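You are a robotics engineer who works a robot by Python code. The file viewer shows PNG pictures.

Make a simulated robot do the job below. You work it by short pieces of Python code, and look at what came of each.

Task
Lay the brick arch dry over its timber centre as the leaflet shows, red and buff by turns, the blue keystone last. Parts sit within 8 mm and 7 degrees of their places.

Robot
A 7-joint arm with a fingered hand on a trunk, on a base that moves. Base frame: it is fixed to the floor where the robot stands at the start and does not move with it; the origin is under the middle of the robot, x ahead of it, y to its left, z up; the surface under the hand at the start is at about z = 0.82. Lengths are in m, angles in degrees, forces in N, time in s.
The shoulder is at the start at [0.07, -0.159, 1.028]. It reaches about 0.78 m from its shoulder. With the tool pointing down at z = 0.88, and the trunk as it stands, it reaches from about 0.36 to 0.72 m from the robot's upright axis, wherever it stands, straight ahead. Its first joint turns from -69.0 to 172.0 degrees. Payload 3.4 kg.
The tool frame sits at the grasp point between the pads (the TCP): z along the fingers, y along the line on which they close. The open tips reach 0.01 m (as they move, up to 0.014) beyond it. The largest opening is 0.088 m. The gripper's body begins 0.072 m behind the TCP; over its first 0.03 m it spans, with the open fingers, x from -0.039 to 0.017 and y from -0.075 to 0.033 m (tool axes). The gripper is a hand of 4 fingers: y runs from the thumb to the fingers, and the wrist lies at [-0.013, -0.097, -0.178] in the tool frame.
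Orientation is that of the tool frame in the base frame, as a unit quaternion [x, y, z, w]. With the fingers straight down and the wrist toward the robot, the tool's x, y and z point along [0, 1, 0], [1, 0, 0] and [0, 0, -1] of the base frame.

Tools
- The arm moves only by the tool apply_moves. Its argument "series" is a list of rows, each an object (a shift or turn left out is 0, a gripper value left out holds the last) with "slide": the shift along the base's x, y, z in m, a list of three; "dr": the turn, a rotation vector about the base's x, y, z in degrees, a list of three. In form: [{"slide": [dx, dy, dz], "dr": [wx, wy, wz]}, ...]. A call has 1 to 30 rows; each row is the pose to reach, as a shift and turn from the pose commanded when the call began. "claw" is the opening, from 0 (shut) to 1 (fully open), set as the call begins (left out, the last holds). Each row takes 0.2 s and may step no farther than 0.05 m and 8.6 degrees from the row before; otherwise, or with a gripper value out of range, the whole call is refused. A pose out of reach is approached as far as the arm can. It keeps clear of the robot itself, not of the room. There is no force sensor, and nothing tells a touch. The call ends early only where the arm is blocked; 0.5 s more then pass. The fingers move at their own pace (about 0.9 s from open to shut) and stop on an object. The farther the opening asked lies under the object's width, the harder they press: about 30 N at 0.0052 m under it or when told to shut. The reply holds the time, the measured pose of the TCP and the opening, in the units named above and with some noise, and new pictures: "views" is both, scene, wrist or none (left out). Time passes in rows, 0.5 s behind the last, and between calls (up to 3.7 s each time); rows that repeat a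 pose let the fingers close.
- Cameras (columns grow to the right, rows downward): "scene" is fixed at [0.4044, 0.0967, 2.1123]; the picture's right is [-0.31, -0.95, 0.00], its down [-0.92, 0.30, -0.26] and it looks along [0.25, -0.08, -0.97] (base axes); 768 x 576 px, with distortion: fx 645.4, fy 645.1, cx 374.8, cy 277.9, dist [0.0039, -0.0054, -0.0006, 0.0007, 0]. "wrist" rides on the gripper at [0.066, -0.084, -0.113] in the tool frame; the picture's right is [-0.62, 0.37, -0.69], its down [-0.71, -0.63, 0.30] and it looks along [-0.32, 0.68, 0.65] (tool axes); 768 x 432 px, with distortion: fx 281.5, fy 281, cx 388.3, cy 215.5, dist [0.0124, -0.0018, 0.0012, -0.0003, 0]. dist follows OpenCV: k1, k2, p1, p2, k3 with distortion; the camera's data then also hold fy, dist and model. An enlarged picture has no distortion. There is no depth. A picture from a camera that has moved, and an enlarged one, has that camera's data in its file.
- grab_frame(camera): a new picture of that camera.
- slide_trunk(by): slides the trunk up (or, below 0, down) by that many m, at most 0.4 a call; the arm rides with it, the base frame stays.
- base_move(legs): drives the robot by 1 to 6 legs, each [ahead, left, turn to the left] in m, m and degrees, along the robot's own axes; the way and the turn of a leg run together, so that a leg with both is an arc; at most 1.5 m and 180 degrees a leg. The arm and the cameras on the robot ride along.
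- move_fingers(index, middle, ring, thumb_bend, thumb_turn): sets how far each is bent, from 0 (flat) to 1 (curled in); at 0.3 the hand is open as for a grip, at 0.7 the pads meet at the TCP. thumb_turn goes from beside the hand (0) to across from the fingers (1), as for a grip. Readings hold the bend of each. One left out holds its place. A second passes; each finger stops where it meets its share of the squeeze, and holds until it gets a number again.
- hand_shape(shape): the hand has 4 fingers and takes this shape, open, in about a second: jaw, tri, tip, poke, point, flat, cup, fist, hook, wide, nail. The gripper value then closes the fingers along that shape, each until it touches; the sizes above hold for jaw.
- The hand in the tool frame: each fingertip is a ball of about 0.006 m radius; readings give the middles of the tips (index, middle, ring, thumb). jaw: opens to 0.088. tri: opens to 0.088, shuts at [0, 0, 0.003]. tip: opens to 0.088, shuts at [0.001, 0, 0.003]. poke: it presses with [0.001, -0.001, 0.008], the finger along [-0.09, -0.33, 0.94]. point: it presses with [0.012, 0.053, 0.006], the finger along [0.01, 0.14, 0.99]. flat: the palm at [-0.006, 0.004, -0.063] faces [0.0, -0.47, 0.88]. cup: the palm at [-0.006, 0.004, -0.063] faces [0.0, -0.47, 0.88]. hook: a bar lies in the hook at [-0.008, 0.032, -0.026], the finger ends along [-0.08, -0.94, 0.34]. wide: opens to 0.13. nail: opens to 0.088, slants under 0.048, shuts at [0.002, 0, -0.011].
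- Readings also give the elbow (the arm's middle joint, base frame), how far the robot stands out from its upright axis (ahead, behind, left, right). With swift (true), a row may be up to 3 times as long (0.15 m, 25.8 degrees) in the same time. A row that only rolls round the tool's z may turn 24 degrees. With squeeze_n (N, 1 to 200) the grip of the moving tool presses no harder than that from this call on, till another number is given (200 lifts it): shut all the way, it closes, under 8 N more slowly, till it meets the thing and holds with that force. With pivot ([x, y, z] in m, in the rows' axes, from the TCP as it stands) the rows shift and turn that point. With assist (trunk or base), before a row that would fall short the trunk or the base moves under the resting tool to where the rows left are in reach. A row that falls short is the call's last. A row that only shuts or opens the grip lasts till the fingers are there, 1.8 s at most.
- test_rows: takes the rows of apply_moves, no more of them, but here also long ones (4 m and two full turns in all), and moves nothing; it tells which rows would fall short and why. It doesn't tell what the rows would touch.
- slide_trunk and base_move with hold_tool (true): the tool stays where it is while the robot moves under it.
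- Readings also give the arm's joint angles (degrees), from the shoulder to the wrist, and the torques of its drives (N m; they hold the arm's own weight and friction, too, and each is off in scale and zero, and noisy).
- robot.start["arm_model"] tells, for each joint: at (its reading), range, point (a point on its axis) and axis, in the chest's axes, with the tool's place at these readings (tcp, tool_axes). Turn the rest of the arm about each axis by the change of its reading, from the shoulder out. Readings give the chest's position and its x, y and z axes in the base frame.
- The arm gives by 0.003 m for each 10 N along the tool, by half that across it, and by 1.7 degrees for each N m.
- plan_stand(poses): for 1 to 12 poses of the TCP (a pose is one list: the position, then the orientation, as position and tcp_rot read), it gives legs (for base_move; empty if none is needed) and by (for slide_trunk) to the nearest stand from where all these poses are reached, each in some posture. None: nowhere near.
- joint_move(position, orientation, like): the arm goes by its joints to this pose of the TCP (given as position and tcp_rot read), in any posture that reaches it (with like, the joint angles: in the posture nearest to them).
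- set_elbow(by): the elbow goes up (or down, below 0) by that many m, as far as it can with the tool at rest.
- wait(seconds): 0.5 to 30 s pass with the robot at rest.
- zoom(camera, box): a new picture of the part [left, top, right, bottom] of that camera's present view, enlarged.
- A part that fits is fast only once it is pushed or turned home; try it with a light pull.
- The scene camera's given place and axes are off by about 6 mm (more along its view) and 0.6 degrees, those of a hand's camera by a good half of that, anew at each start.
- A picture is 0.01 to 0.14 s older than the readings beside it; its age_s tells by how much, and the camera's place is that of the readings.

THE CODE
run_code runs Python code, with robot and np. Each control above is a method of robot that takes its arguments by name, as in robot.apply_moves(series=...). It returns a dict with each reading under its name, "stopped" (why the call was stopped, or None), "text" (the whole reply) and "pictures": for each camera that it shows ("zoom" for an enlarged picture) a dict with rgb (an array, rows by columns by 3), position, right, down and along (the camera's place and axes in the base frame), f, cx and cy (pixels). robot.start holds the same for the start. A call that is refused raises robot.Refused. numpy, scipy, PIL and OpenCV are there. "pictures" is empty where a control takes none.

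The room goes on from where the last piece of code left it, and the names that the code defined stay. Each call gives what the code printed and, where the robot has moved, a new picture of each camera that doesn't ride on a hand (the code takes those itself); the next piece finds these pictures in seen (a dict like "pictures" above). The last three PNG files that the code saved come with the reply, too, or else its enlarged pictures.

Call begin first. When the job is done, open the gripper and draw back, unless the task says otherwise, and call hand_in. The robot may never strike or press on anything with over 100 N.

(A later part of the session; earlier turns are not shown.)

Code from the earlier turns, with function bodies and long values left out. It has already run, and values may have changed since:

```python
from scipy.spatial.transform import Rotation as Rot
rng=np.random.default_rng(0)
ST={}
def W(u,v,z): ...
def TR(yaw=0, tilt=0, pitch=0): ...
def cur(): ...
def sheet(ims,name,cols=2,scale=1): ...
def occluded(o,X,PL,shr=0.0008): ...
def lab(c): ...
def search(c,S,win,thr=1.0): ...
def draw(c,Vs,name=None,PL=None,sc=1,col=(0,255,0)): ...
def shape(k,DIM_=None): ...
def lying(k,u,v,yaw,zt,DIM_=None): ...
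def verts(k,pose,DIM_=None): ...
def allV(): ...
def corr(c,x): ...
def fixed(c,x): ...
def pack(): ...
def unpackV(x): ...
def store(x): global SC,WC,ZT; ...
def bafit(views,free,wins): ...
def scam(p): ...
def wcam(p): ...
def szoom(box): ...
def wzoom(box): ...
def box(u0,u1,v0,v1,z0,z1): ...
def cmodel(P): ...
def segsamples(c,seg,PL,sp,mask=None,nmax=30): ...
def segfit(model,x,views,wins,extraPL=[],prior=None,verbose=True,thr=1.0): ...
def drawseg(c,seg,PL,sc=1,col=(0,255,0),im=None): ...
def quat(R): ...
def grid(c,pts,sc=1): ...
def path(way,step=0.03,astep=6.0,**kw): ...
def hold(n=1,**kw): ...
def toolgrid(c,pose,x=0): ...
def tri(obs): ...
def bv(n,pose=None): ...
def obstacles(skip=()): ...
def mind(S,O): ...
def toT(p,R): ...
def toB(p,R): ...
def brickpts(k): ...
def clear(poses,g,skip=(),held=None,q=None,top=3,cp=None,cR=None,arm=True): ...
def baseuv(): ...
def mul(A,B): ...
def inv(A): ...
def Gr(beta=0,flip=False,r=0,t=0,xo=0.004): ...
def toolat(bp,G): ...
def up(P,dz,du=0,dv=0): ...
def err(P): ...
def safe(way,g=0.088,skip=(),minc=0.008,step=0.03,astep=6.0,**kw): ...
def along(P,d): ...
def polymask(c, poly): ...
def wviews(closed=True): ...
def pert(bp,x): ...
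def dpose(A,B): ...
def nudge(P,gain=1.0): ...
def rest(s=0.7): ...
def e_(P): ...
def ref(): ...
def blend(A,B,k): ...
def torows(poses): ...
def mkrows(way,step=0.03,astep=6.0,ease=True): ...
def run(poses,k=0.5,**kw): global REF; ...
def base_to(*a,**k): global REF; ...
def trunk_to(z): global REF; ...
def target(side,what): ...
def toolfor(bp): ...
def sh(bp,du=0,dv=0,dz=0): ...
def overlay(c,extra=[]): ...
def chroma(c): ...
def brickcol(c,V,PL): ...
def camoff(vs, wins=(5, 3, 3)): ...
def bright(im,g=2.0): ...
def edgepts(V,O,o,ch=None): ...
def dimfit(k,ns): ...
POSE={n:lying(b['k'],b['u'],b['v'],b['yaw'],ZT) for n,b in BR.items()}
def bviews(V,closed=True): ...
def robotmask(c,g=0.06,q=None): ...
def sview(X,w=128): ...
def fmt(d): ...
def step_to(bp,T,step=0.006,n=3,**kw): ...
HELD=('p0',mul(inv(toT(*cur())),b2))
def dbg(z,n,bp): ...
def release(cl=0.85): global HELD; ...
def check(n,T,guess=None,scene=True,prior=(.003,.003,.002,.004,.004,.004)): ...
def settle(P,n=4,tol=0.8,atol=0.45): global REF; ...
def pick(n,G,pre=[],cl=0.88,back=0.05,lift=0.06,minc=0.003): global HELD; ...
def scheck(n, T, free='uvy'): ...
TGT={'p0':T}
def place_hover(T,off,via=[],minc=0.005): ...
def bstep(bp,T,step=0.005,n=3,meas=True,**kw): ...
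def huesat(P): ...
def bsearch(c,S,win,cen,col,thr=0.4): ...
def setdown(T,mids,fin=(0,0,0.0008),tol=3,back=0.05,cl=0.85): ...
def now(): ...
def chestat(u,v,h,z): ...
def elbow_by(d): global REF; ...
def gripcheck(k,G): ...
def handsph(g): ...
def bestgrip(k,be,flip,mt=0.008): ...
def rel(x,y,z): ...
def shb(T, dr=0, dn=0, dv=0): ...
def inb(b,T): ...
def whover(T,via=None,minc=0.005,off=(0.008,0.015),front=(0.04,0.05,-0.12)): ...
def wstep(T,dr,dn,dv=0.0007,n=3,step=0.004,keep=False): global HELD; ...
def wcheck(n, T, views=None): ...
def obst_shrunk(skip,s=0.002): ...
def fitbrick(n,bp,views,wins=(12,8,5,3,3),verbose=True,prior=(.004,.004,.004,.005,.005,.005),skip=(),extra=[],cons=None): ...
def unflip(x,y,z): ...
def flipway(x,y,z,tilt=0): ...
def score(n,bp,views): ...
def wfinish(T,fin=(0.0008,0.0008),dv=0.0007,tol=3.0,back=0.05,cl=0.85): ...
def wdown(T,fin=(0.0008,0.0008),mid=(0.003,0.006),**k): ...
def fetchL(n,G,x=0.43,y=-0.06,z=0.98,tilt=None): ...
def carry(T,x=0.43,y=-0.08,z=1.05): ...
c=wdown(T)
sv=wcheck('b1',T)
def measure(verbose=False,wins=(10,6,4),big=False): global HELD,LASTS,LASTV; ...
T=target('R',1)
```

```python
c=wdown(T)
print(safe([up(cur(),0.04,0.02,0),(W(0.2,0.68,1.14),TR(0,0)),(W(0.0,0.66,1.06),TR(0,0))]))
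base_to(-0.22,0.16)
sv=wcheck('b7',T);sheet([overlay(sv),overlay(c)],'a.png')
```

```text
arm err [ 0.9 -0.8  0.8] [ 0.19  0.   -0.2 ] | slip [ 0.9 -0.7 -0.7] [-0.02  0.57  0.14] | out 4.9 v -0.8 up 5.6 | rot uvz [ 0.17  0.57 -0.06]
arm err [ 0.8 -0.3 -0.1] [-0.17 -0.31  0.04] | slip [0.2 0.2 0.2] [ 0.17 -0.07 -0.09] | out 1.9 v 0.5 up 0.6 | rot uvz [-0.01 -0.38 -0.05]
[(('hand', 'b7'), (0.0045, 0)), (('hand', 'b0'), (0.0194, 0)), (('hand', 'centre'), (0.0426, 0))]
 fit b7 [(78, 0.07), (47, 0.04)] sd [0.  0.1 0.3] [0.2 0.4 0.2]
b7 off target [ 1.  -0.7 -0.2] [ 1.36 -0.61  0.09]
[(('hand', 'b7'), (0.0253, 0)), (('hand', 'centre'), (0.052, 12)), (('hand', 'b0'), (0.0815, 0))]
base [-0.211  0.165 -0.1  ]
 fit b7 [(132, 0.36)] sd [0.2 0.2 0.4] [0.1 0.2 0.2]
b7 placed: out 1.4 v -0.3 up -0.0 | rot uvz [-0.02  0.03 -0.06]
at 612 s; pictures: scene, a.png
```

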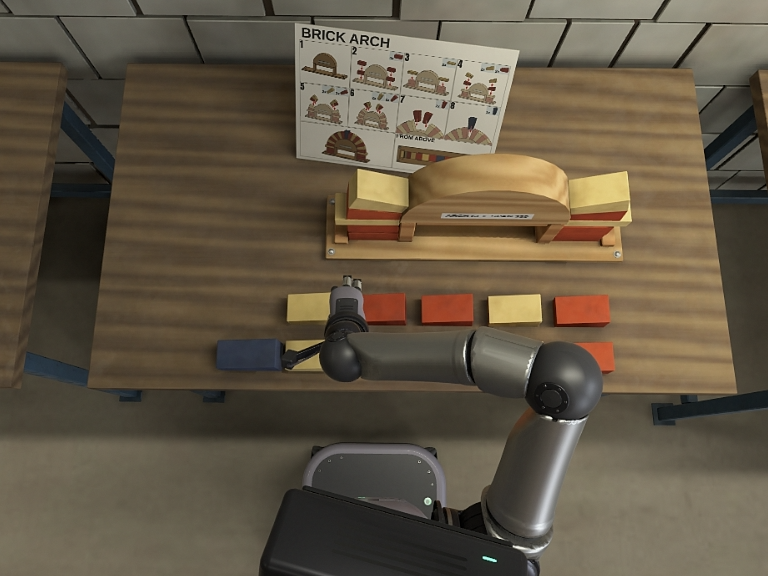

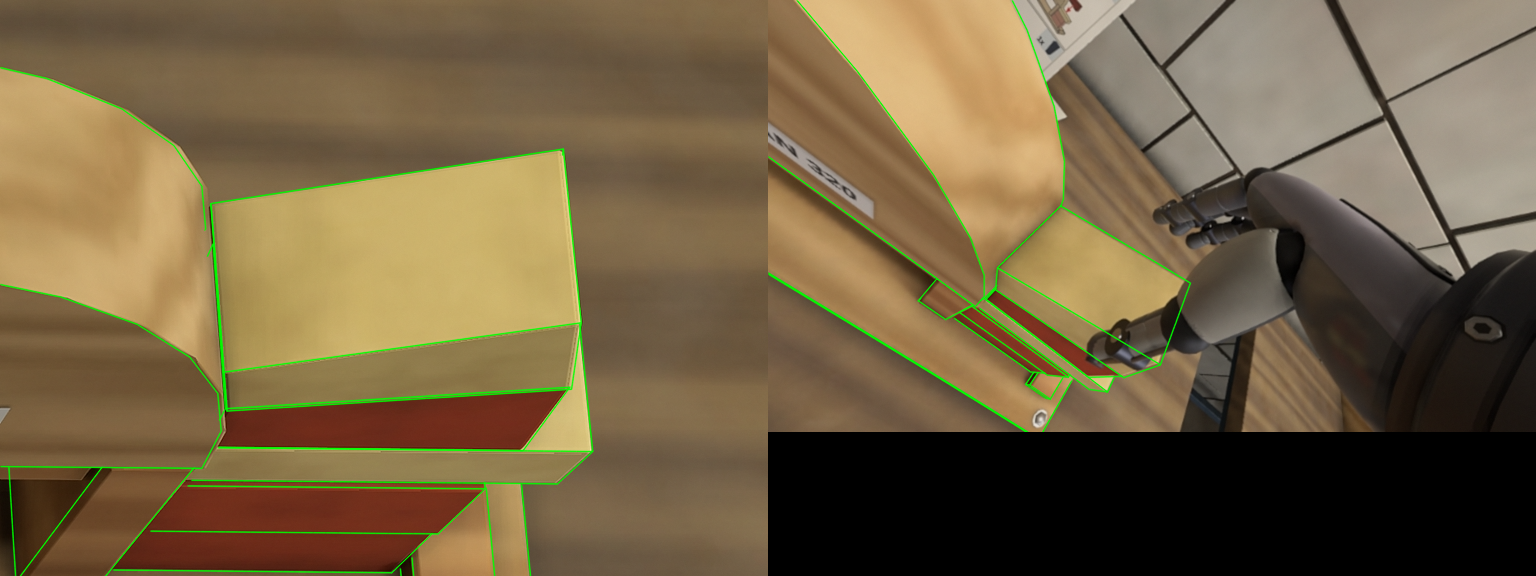

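```python
pick('b3',Gr(25,False,0.004,0.001),minc=0.0005);now()
T=target('R',2);TGT['b3']=T
print(safe([up(cur(),0.06)],g=0.055));carry(T,z=1.08)
base_to(0.05,0.24,g=0.055)
b=whover(T)
```

```text
grasp clear [(('hand', 'table'), (0.0108, 7)), (('hand', 'f3'), (0.0152, 5)), (('hand', 'b4'), (0.0334, 7))]
[(('hand', 'b3'), (0.0158, 9)), (('hand', 'f3'), (0.0169, 9)), (('hand', 'b4'), (0.0345, 9))]
seen vs model [-1.4 -0.7 -0.6] [ 0.1  -0.    0.09]
[(('hand', 'b3'), (0.0019, 5)), (('hand', 'table'), (0.0108, 5)), (('hand', 'f3'), (0.0152, 0))]
at grasp [ 0.9 -0.2  1.1] [-0.13 -0.22  0.09]
gap 0.0424
 scores [0.88, 0.88, 0.88] y off 1.8
slip [-1.6 -2.5 -0.2] [ 0.53 -0.82 -1.03] 0.0423
elbow [0.087 0.47  1.251] [(('brick', 'b4'), (0.0319, 0)), (('hand', 'f3'), (0.0329, 0)), (('brick', 'b2'), (0.0372, 0))] [106.2, 34.4, 45.7, 118.3, 30.9, 42.5, -54.8]
[(('brick', 'f3'), (0.0371, 0)), (('brick', 'b2'), (0.0389, 0)), (('brick', 'f2'), (0.0394, 0))]
[(('brick', 'b2'), (0.0621, 0)), (('brick', 'f2'), (0.0621, 0)), (('brick', 'f3'), (0.0745, 0))]
 scores [0.87, 0.87, 0.87, 0.87, 0.87, 0.87, 0.87] y off -0.1
carry slip [0.3 1.9 0.5] [ 0.02  0.61 -0.19]
base [ 0.046  0.245 -0.1  ]
[(('brick', 'centre'), (0.0088, 11)), (('brick', 'b7'), (0.0155, 11)), (('hand', 'b7'), (0.027, 11))]
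arm [-1.6  0.4 -1.1] [-0.08  0.39 -0.14]
 scores [0.9, 0.9, 0.9] y off 1.9
slip [-0.2 -2.3 -0.4] [-0.72  0.67 -0.47] | out 5.7 v -1.8 up 14.6 | rot uvz [-0.8   1.06 -0.61]
 fit b3 [(26, 0.22)] sd [0.2 0.2 0.1] [0.1 0.1 0.2]
scene-wrist [0.5 0.6 0. ] [ 0.    0.   -0.06]
elbow [0.339 0.507 1.358] [(('brick', 'centre'), (0.0062, 0)), (('brick', 'b7'), (0.0135, 0)), (('hand', 'b7'), (0.0265, 0))] [133.6, 31.6, 42.5, 98.0, 89.1, 49.0, -118.8]
at 641 s; pictures: scene, a.png
```

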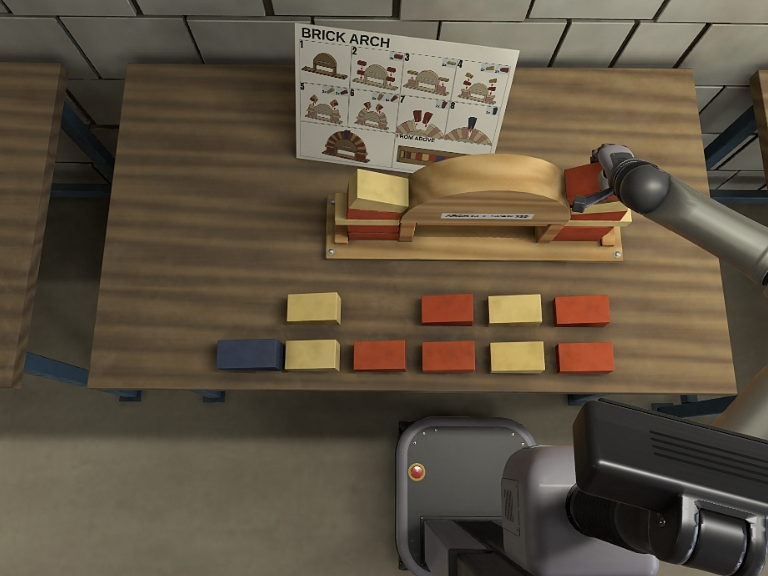

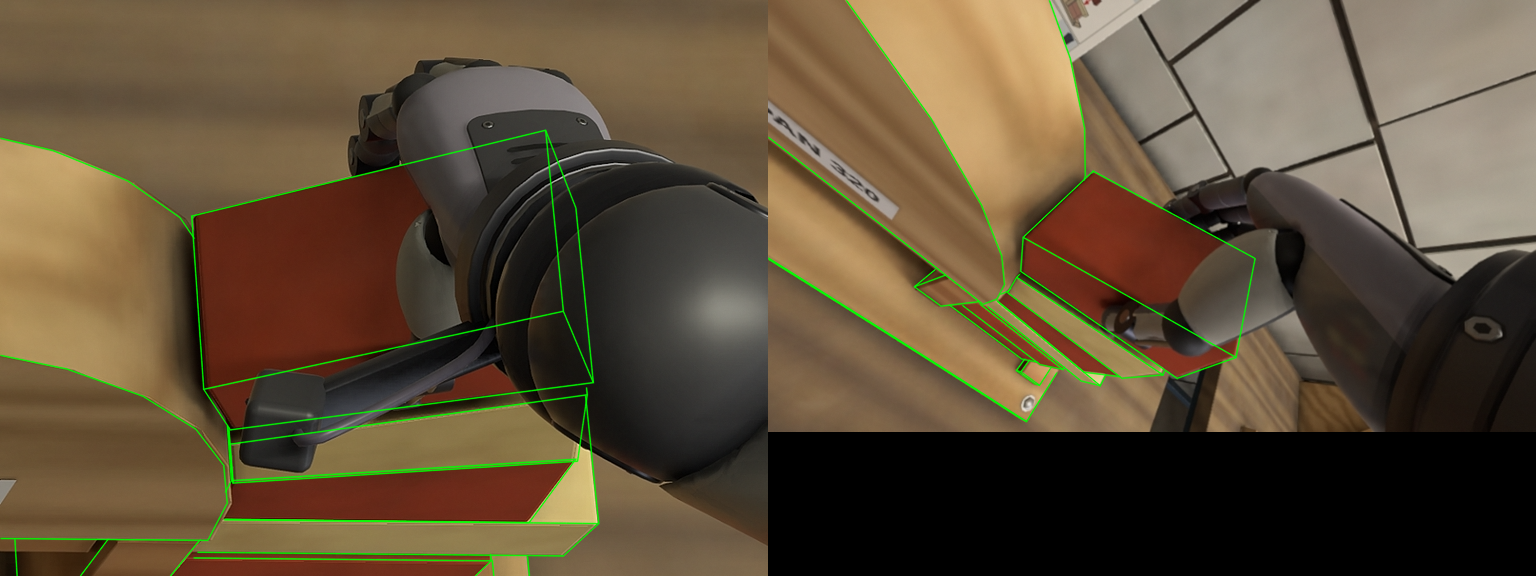

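```python
c=wdown(T)
print(safe([up(cur(),0.04,0.02,0),(W(0.2,0.68,1.17),TR(0,0)),(W(0.08,0.66,1.06),TR(0,0))]))
base_to(-0.24,0.11)
sv=wcheck('b3',T);sheet([overlay(sv),overlay(c)],'a.png')
G=Gr(24,True,0.004,0);P=toolat(POSE['f3'],G)
way=[(rel(0.43,-0.06,0.98),TR(0))]+flipway(0.43,-0.06,0.98)+[up(along(P,0.05),0.04),P]
print(clear(mkrows(way),0.079,top=5))
```

```text
arm err [ 0.6  0.8 -1.2] [ 0.22 -0.24 -0.08] | slip [-2.   0.4  1.2] [ 0.14 -0.43  0.63] | out 1.8 v 1.9 up 6.7 | rot uvz [ 0.36 -0.67  0.55]
arm err [ 0.1 -0.  -0.7] [ 0.15 -0.22 -0.03] | slip [ 0.2  1.8 -0.4] [ 0.4  -0.27 -0.63] | out 0.6 v 2.5 up -0.4 | rot uvz [ 0.55 -0.49 -0.66]
[(('hand', 'b3'), (0.0049, 0)), (('hand', 'b7'), (0.0169, 0)), (('hand', 'centre'), (0.0474, 0))]
 fit b3 [(81, 0.05), (52, 0.06)] sd [0.1 0.1 0.3] [0.2 0.4 0.2]
b3 off target [1.3 1.2 0.2] [ 1.49 -0.69 -0.11]
[(('hand', 'b3'), (0.0191, 0)), (('hand', 'centre'), (0.056, 12)), (('hand', 'b7'), (0.0645, 12))]
base [-0.237  0.105 -0.1  ]
 fit b3 [(161, 0.47)] sd [0.2 0.2 0.4] [0.2 0.1 0.2]
b3 placed: out 1.8 v 0.1 up 0.2 | rot uvz [ 0.26 -0.04 -0.69]
[(('hand', 'f3'), (0.0029, 50)), (('hand', 'table'), (0.0132, 50)), (('hand', 'b4'), (0.0416, 50)), (('hand', 'f4'), (0.0416, 50)), (('hand', 'f2'), (0.064, 50))]
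at 657 s; pictures: scene, a.png
```

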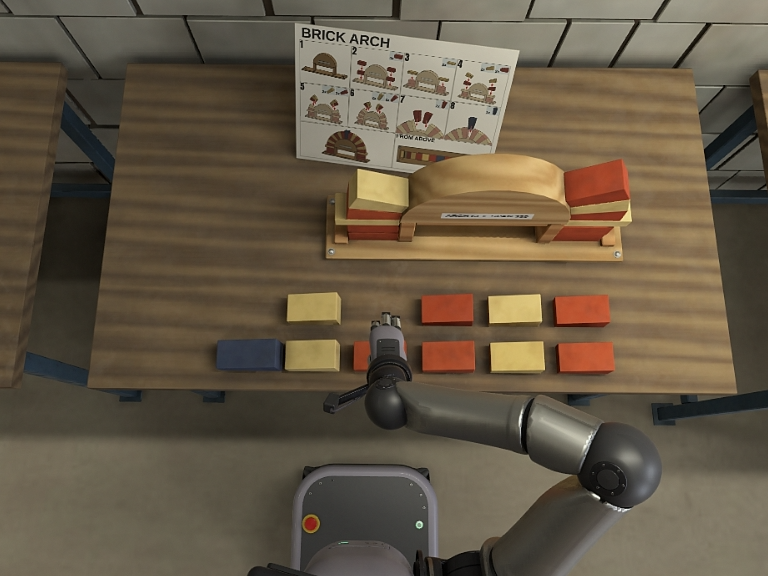

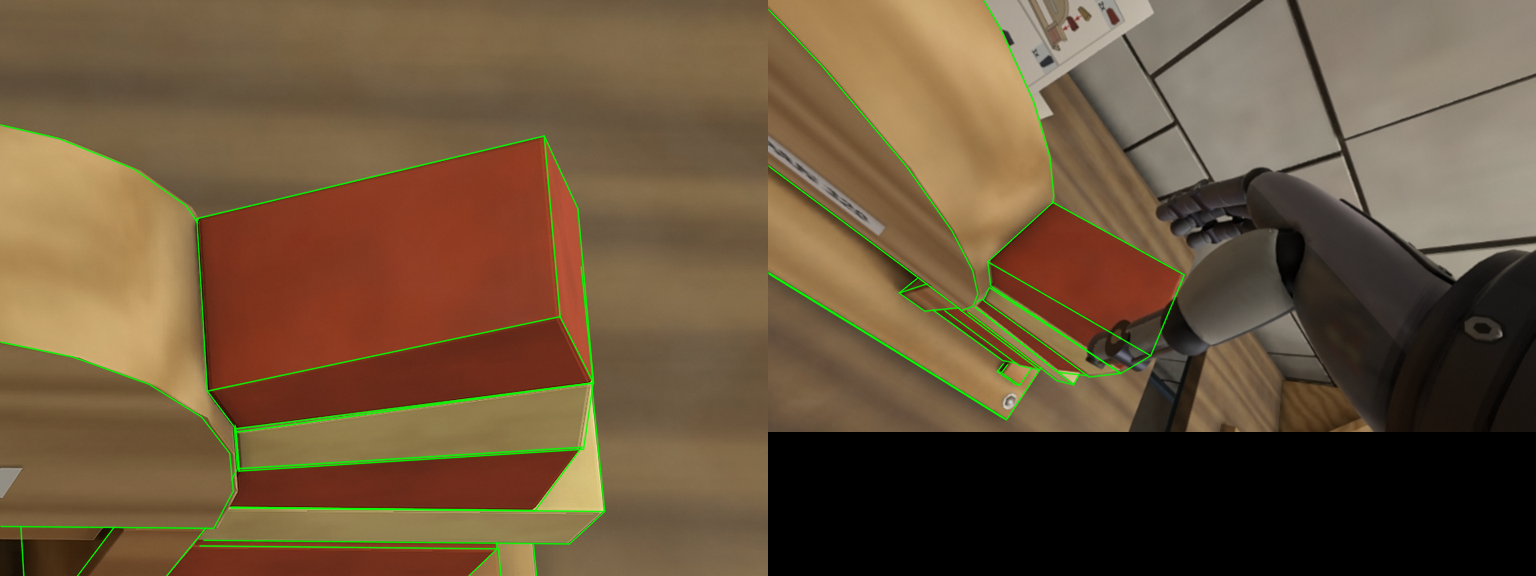

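```python
fetchL('f3',Gr(24,True,0.004,0))
T=target('L',2);TGT['f3']=T
carry(T,z=1.08)
base_to(-0.33,0.24,g=0.055)
b=whover(T)
```

```text
grasp clear [(('hand', 'table'), (0.0132, 7)), (('hand', 'f4'), (0.0415, 2)), (('hand', 'b4'), (0.0416, 7))]
[(('hand', 'f3'), (0.0158, 48)), (('hand', 'f4'), (0.0435, 48)), (('hand', 'b4'), (0.0469, 48))]
seen vs model [-0.5  1.5  0.2] [-0.    0.02 -0.17]
[(('hand', 'f3'), (0.0029, 5)), (('hand', 'table'), (0.0132, 5)), (('hand', 'b4'), (0.0416, 5))]
at grasp [0.4 0.  0.2] [ 0.08 -0.02  0.28]
gap 0.0423
 scores [0.78, 0.78, 0.78] y off -0.4
slip [ 0.8  1.  -1.7] [-0.03 -0.6  -0.65] 0.0417
elbow [0.013 0.441 1.208] [(('brick', 'f4'), (0.0312, 0)), (('brick', 'b4'), (0.0394, 0)), (('brick', 'f2'), (0.0404, 0))] [95.1, 23.7, 57.0, 75.2, 141.3, 81.5, 27.6]
[(('brick', 'f2'), (0.0423, 0)), (('brick', 'b2'), (0.0431, 0)), (('brick', 'b4'), (0.0506, 0))]
[(('brick', 'f2'), (0.0803, 0)), (('brick', 'b2'), (0.0831, 0)), (('brick', 'b4'), (0.1052, 0))]
 scores [0.73, 0.73, 0.73, 0.39, 0.73, 0.75, 0.75] y off -1.5
carry slip [ 0.8 -1.   2.2] [-0.97  1.2   1.38]
base [-0.332  0.237 -0.2  ]
[(('brick', 'centre'), (0.0088, 11)), (('brick', 'b1'), (0.015, 11)), (('hand', 'b1'), (0.0281, 11))]
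arm [-0.8  1.8  0.8] [-0.05 -0.15 -0.13]
 scores [0.83, 0.86, 0.8] y off 0.1
slip [ 0.   1.3 -2.4] [ 0.76 -0.93 -2.02] | out 7.9 v 3.1 up 13.2 | rot uvz [ 0.71 -1.08 -2.16]
 fit f3 [(42, 0.17)] sd [0.1 0.3 0.1] [0.1 0.1 0.2]
scene-wrist [ 1.  -0.7 -0. ] [ 0.   -0.   -0.01]
elbow [-0.004  0.494  1.326] [(('brick', 'centre'), (0.0077, 0)), (('brick', 'b1'), (0.0115, 0)), (('hand', 'b1'), (0.0285, 0))] [128.7, 41.1, 48.5, 98.6, 84.8, 46.6, -118.5]
at 698 s; pictures: scene, a.png
```

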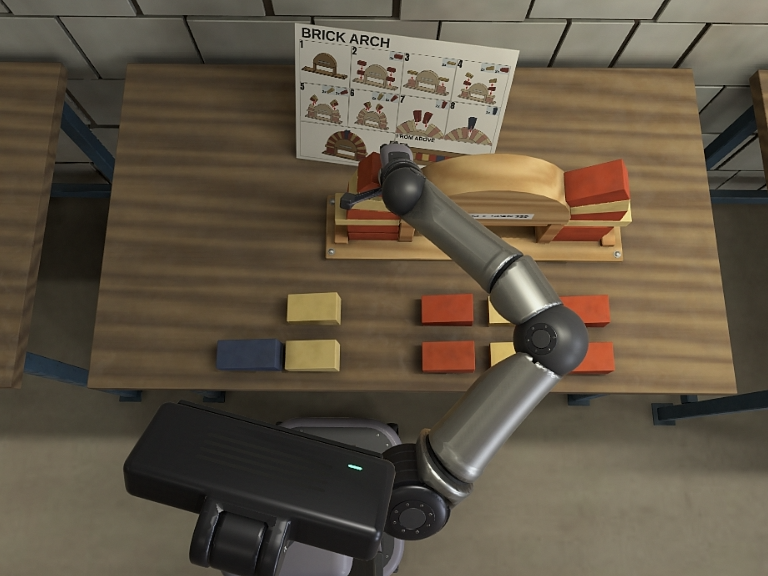

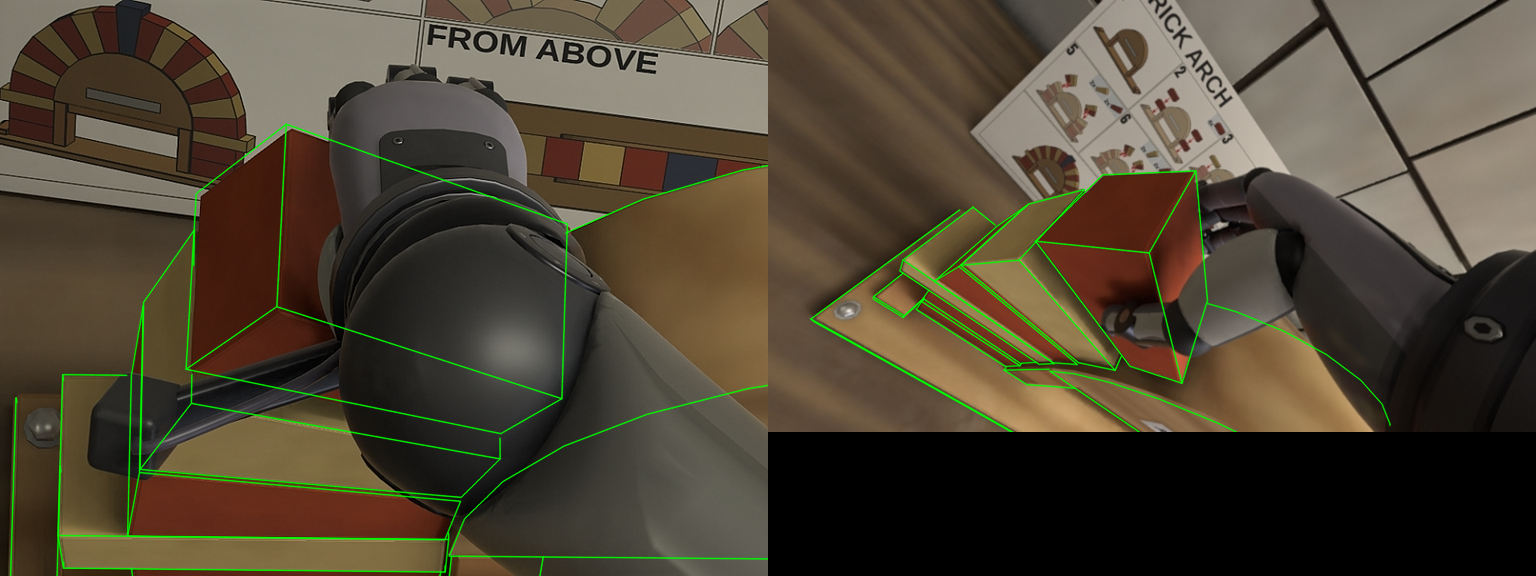

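```python
c=wdown(T)
print(safe([up(cur(),0.04,-0.02,0),(W(-0.25,0.67,1.17),TR(0,0)),(W(-0.27,0.66,1.06),TR(0,0))]))
base_to(0.03,0.16)
sv=wcheck('f3',T);sheet([overlay(sv),overlay(c)],'a.png')
```

```text
arm err [ 0.6  1.  -0.4] [ 0.09  0.1  -0.25] | slip [ 0.4 -0.7  0.8] [ 0.51 -0.52 -0.24] | out 2.3 v 1.0 up 6.8 | rot uvz [ 0.6  -0.42 -0.48]
arm err [ 0.8 -0.  -0.1] [-0.01 -0.12 -0.04] | slip [-1.1  0.3  0.8] [ 0.12 -0.13  0.38] | out 1.4 v 1.0 up 1.3 | rot uvz [ 0.11 -0.25  0.34]
[(('hand', 'f3'), (0.0047, 0)), (('hand', 'b1'), (0.0193, 0)), (('hand', 'centre'), (0.0363, 0))]
 fit f3 [(140, 0.4), (50, 0.12)] sd [0.  0.1 0.1] [0.1 0.1 0.1]
f3 off target [-1.4 -0.4  0.6] [ 0.29 -0.4  -0.3 ]
[(('hand', 'f3'), (0.0232, 0)), (('hand', 'b1'), (0.0652, 10)), (('hand', 'f0'), (0.0687, 12))]
base [0.028 0.167 0.9  ]
 fit f3 [(168, 0.4)] sd [0.1 0.2 0.5] [0.2 0.1 0.2]
f3 placed: out 0.2 v -1.3 up 0.5 | rot uvz [-0.02 -0.09 -0.03]
at 715 s; pictures: scene, a.png
```

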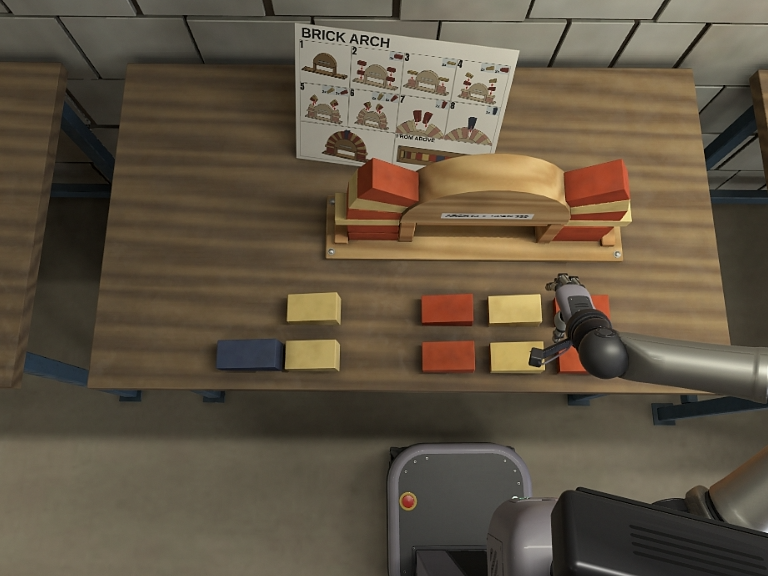

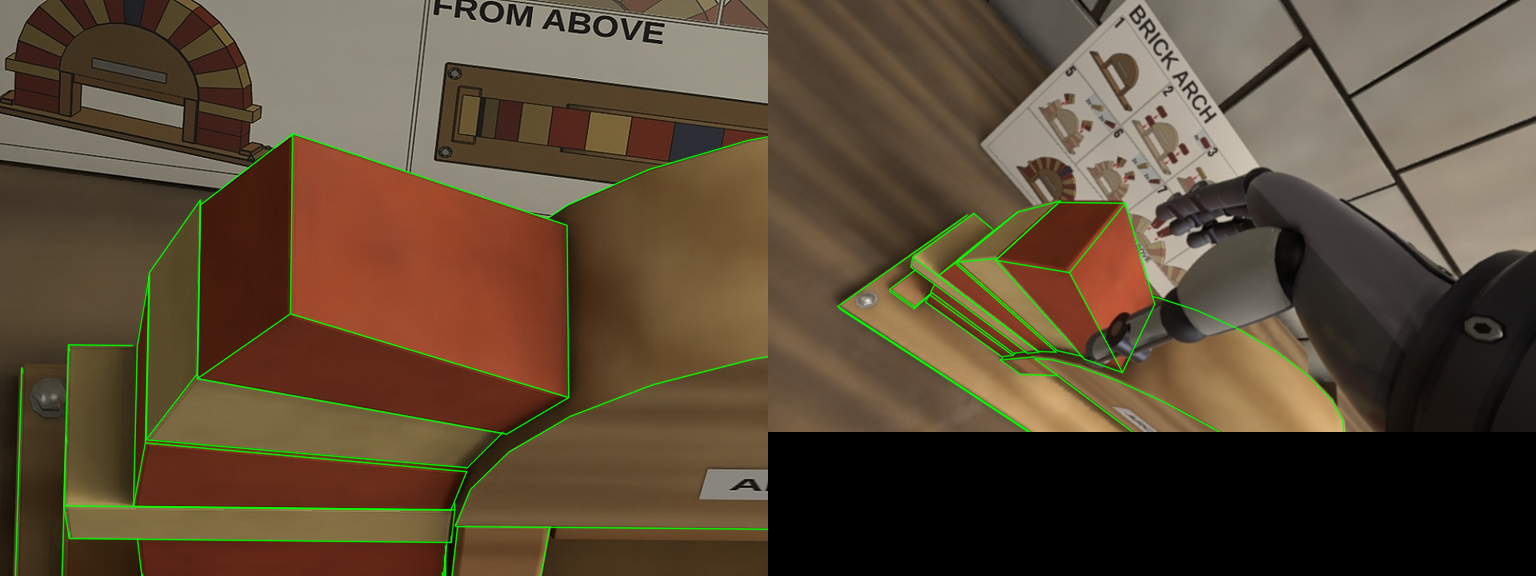

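```python
pick('b5',Gr(27,False,0.004,0.003),minc=0.0005);now()
T=target('R',3);TGT['b5']=T
print(safe([up(cur(),0.06)],g=0.055));carry(T,z=1.1)
base_to(0.0,0.24,g=0.055)
b=whover(T)
```

```text
grasp clear [(('hand', 'table'), (0.0122, 7)), (('hand', 'f5'), (0.0151, 5)), (('hand', 'b6'), (0.0328, 6))]
[(('hand', 'b5'), (0.0158, 7)), (('hand', 'f5'), (0.0181, 7)), (('hand', 'b6'), (0.0335, 7))]
seen vs model [ 0.  -1.5 -0.2] [0.11 0.02 0.07]
[(('hand', 'b5'), (0.0019, 5)), (('hand', 'table'), (0.0122, 5)), (('hand', 'f5'), (0.0151, 0))]
at grasp [-0.9  0.   0.3] [ 0.18  0.25 -0.26]
gap 0.0422
 scores [0.89, 0.89, 0.89] y off 1.9
slip [ 0.9 -2.4  0.2] [ 0.24  0.93 -0.13] 0.0414
elbow [0.367 0.456 1.237] [(('brick', 'b6'), (0.0311, 0)), (('hand', 'f5'), (0.0334, 0)), (('brick', 'f5'), (0.0369, 0))] [102.5, 45.3, 47.3, 120.7, 26.3, 40.4, -59.5]
[(('brick', 'f5'), (0.0369, 0)), (('brick', 'f4'), (0.0415, 0)), (('brick', 'b4'), (0.0416, 0))]
[(('brick', 'b4'), (0.0629, 0)), (('brick', 'f4'), (0.063, 0)), (('brick', 'f5'), (0.0729, 0))]
 scores [0.77, 0.83, 0.83, 0.83, 0.83, 0.83, 0.82] y off -0.6
carry slip [-1.3  2.6 -0.6] [ 0.64  0.08 -0.47]
base [-0.002  0.242 -0.2  ]
[(('brick', 'centre'), (0.0088, 11)), (('brick', 'b3'), (0.0152, 11)), (('hand', 'b3'), (0.0263, 11))]
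arm [-0.8  0.8 -0.1] [ 0.04  0.01 -0.07]
 scores [0.21, 0.3, 0.86] y off 1.7
slip [ 3.6 -2.3 -1. ] [-0.43  0.18  0.17] | out 9.3 v -1.4 up 12.3 | rot uvz [-0.39  0.19  0.1 ]
 fit b5 [(28, 0.23)] sd [0.1 0.2 0.1] [0.1 0.1 0.2]
scene-wrist [-0.7  0.3  0. ] [-0.    0.   -0.02]
elbow [0.287 0.504 1.37 ] [(('brick', 'centre'), (0.01, 0)), (('brick', 'b3'), (0.0126, 0)), (('hand', 'b3'), (0.0266, 0))] [133.1, 31.2, 46.8, 96.8, 84.0, 60.5, -122.9]
at 742 s; pictures: scene, a.png
```

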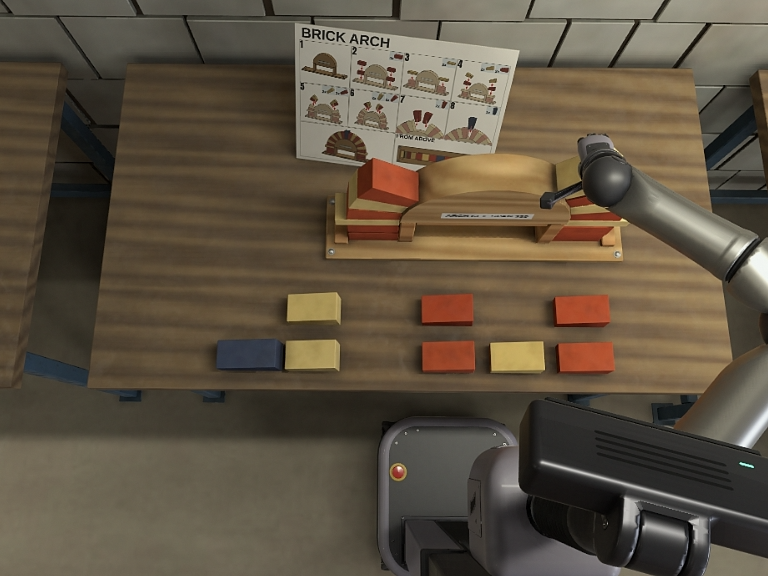

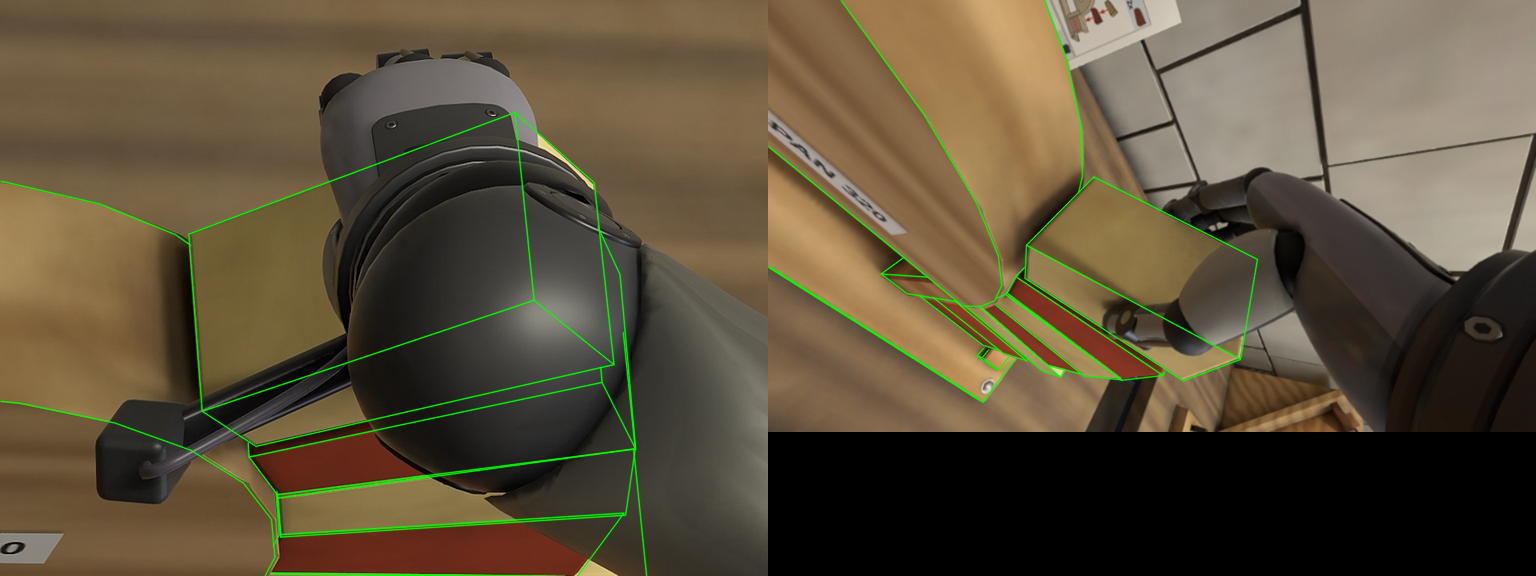

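```python
c=wdown(T,fin=(0.0006,0.0006))
print(safe([up(cur(),0.04,0.0,0),(W(0.14,0.68,1.2),TR(0,0)),(W(0.05,0.66,1.06),TR(0,0))]))
base_to(0.02,0.11)
sv=wcheck('b5',T);sheet([overlay(sv),overlay(c)],'a.png')
```

```text
arm err [ 1.1 -0.2 -0.1] [-0.09 -0.17  0.15] | slip [-2.8  0.8  0.4] [ 0.41 -0.07 -0.53] | out 1.9 v 1.3 up 7.4 | rot uvz [ 0.32 -0.24 -0.38]
arm err [-0.4  0.5  0.4] [ 0.31 -0.15  0.19] | slip [ 0.3 -0.1 -0.6] [-0.03  0.5  -0.03] | out 0.5 v 1.1 up 0.5 | rot uvz [0.28 0.35 0.16]
[(('hand', 'b5'), (0.0053, 0)), (('hand', 'b3'), (0.0185, 0)), (('hand', 'centre'), (0.0441, 0))]
 fit b5 [(82, 0.15), (51, 0.1)] sd [0.1 0.1 0.2] [0.2 0.4 0.2]
b5 off target [1.  0.  0.8] [ 1.07 -0.49  0.46]
[(('hand', 'b5'), (0.0203, 0)), (('hand', 'centre'), (0.0545, 12)), (('hand', 'b3'), (0.0632, 12))]
base [ 0.02   0.104 -0.3  ]
 fit b5 [(169, 0.32)] sd [0.2 0.2 0.4] [0.1 0.1 0.2]
b5 placed: out 2.1 v -0.6 up 0.1 | rot uvz [ 0.1   0.07 -0.13]
at 757 s; pictures: scene, a.png
```

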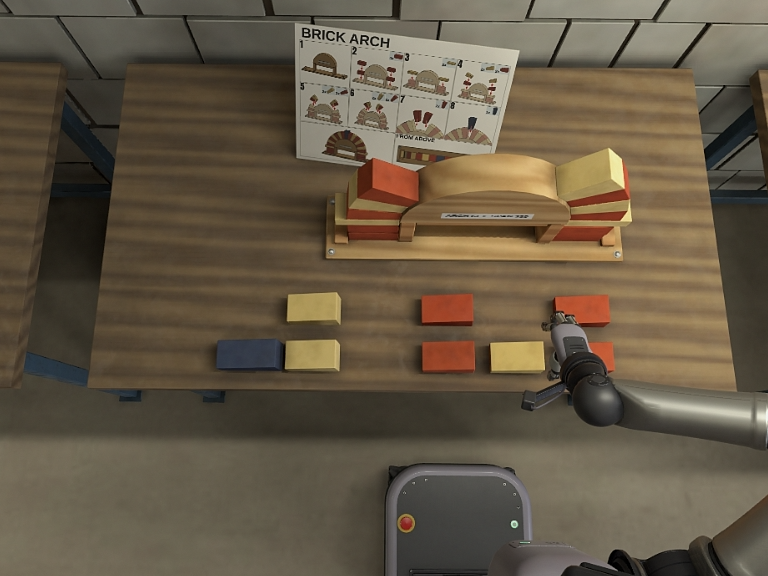

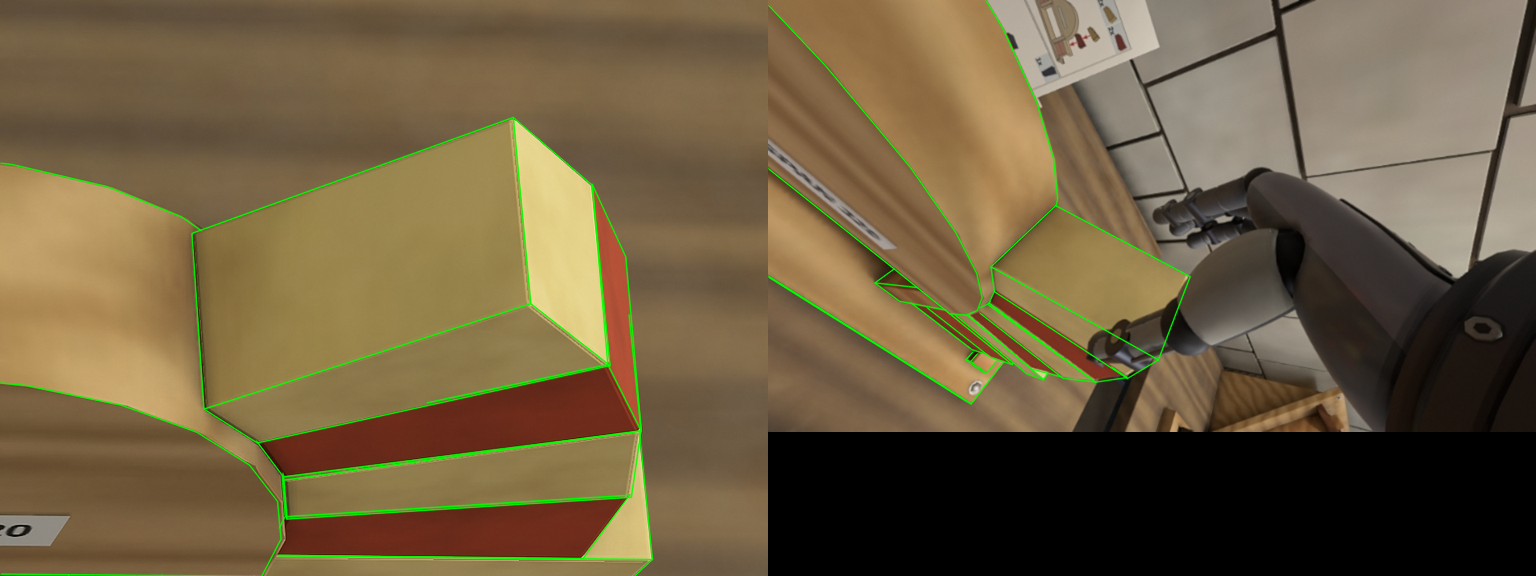

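```python
fetchL('f5',Gr(25,True,0.004,0))
T=target('L',3);TGT['f5']=T
carry(T,z=1.1)
base_to(-0.3,0.24,g=0.055)
b=whover(T)
```

```text
grasp clear [(('hand', 'table'), (0.0131, 7)), (('hand', 'f6'), (0.0404, 7)), (('hand', 'b6'), (0.0408, 7))]
[(('hand', 'f5'), (0.0158, 48)), (('hand', 'f6'), (0.0427, 48)), (('hand', 'b6'), (0.0455, 48))]
seen vs model [-0.1  0.4  0.6] [ 0.02  0.08 -0.07]
[(('hand', 'f5'), (0.0029, 5)), (('hand', 'table'), (0.0131, 5)), (('hand', 'f6'), (0.0404, 5))]
at grasp [-0.1  0.2  0. ] [ 0.06 -0.03  0.15]
gap 0.042
 scores [0.7, 0.69, 0.74, 0.7, 0.74, 0.73] y off -2.1
slip [-0.   2.8  0.7] [0.64 0.82 1.13] 0.0416
elbow [0.283 0.44  1.203] [(('brick', 'f6'), (0.0308, 0)), (('brick', 'b6'), (0.0363, 0)), (('brick', 'f4'), (0.0377, 0))] [91.6, 26.6, 60.2, 75.4, 137.8, 81.6, 27.3]
[(('brick', 'f4'), (0.04, 0)), (('brick', 'b4'), (0.0401, 0)), (('brick', 'f6'), (0.0506, 0))]
[(('brick', 'b4'), (0.0771, 0)), (('brick', 'f4'), (0.0772, 0)), (('hand', 'f4'), (0.1026, 0))]
 scores [0.73, 0.73, 0.73, 0.27, 0.73, 0.73, 0.7, 0.71, 0.72, 0.73] y off -0.5
carry slip [-2.3  1.3  1.1] [-0.61  0.88 -1.77]
base [-0.292  0.24  -0.6  ]
[(('brick', 'centre'), (0.0088, 11)), (('brick', 'f3'), (0.0149, 11)), (('hand', 'f3'), (0.0278, 11))]
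arm [-1.3 -1.   0.6] [-0.01 -0.02 -0.16]
 scores [0.51, 0.78, 0.78] y off -1.3
slip [ 2.5 -0.9 -2.7] [ 0.23  0.51 -0.66] | out 5.6 v -2.0 up 14.3 | rot uvz [ 0.22  0.49 -0.82]
 fit f5 [(47, 0.3)] sd [0.1 0.2 0.1] [0.1 0.1 0.2]
scene-wrist [1.5 0.2 0. ] [-0.03  0.01 -0.11]
elbow [0.057 0.479 1.322] [(('brick', 'centre'), (0.0062, 0)), (('brick', 'f3'), (0.0132, 0)), (('hand', 'f3'), (0.0276, 0))] [127.2, 47.6, 53.5, 97.9, 95.7, 42.4, -126.3]
at 799 s; pictures: scene, a.png
```

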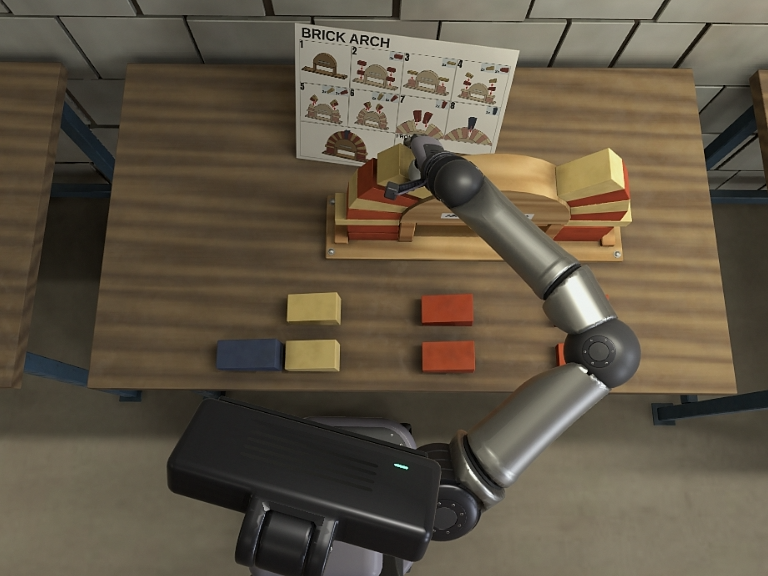

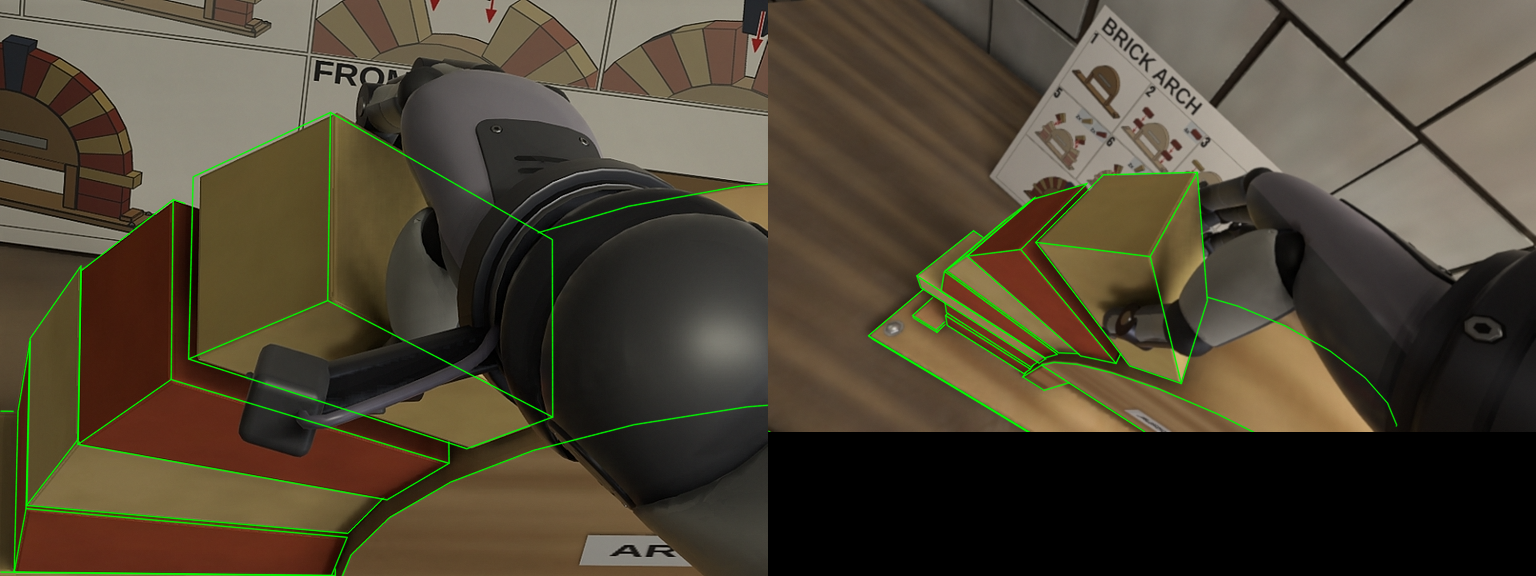

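```python
c=wdown(T,fin=(0.0012,0.0004),dv=0.0012)
print(safe([up(cur(),0.04,0.0,0),(W(-0.18,0.67,1.2),TR(0,0)),(W(-0.22,0.66,1.06),TR(0,0))]))
base_to(0.15,0.11)
sv=wcheck('f5',T);sheet([overlay(sv),overlay(c)],'a.png')
for side,k,flip,opts in[('L',4,True,[(25,.004,0)]),('R',4,False,[(30,.004,.005),(45,.013,.001)]),('L',5,True,[(25,.004,0),(45,.02,0)]),('R',5,False,[(30,.004,.005),(45,.013,.001)])]:
    for be,r,t in opts:
        G=Gr(be,flip,r,t);print(side,k,be,gripcheck('W',G),clear([toolat(target(side,k),G)],0.075,arm=False))
```

```text
arm err [ 0.7 -0.8  1.3] [-0.19 -0.27  0.01] | slip [-0.1  1.2 -0.3] [-0.08  0.71  1.34] | out 3.2 v 1.6 up 7.2 | rot uvz [-0.27  0.44  1.35]
arm err [ 0.4 -0.2  0.2] [ 0.22 -0.35 -0.2 ] | slip [-0.5 -1.4  0.2] [-0.56 -0.16 -1.74] | out 1.5 v -0.5 up 0.8 | rot uvz [-0.34 -0.52 -1.94]
[(('hand', 'f5'), (0.0032, 0)), (('hand', 'f3'), (0.0191, 0)), (('hand', 'centre'), (0.0372, 0))]
 fit f5 [(142, 0.34), (43, 0.18)] sd [0.1 0.1 0.1] [0.1 0.1 0.1]
f5 off target [-2.5  0.1  0.4] [-0.35 -0.34 -1.09]
[(('hand', 'f5'), (0.0247, 0)), (('hand', 'centre'), (0.0635, 14)), (('hand', 'f3'), (0.0639, 10))]
base [ 0.148  0.106 -1.3  ]
 fit f5 [(167, 0.35)] sd [0.1 0.2 0.5] [0.2 0.1 0.1]
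f5 placed: out 0.7 v -1.8 up 0.3 | rot uvz [-0.67 -0.05 -0.96]
L 4 25 (np.float64(0.001562397144192311), array([0.0196, 0.0199, 0.0101, 0.0212])) [(('hand', 'f5'), (0.0123, 0)), (('hand', 'centre'), (0.0315, 0)), (('hand', 'f3'), (0.0578, 0))]
R 4 30 (np.float64(0.0012953753225061135), array([0.0122, 0.0205, 0.0225, 0.0152])) [(('hand', 'b5'), (0.0131, 0)), (('hand', 'centre'), (0.0409, 0)), (('hand', 'b3'), (0.0602, 0))]
R 4 45 (np.float64(0.0005071910413537231), array([0.0154, 0.0213, 0.0148, 0.0193])) [(('hand', 'b5'), (0.01, 0)), (('hand', 'centre'), (0.0514, 0)), (('hand', 'b3'), (0.0545, 0))]
L 5 25 (np.float64(0.001562397144192311), array([0.0196, 0.0199, 0.0101, 0.0212])) [(('hand', 'centre'), (0.0315, 0)), (('hand', 'f5'), (0.0578, 0)), (('hand', 'f3'), (0.0979, 0))]
L 5 45 (np.float64(0.00013611111111111115), array([0.0185, 0.0203, 0.0075, 0.0216])) [(('hand', 'centre'), (0.0513, 0)), (('hand', 'f5'), (0.0597, 0)), (('hand', 'f3'), (0.1053, 0))]
R 5 30 (np.float64(0.0012953753225061135), array([0.0122, 0.0205, 0.0225, 0.0152])) [(('hand', 'centre'), (0.0409, 0)), (('hand', 'b5'), (0.0603, 0)), (('hand', 'b3'), (0.1042, 0))]
R 5 45 (np.float64(0.0005071910413537231), array([0.0154, 0.0213, 0.0148, 0.0193])) [(('hand', 'centre'), (0.0514, 0)), (('hand', 'b5'), (0.0546, 0)), (('hand', 'b3'), (0.1006, 0))]
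at 816 s; pictures: scene, a.png
```

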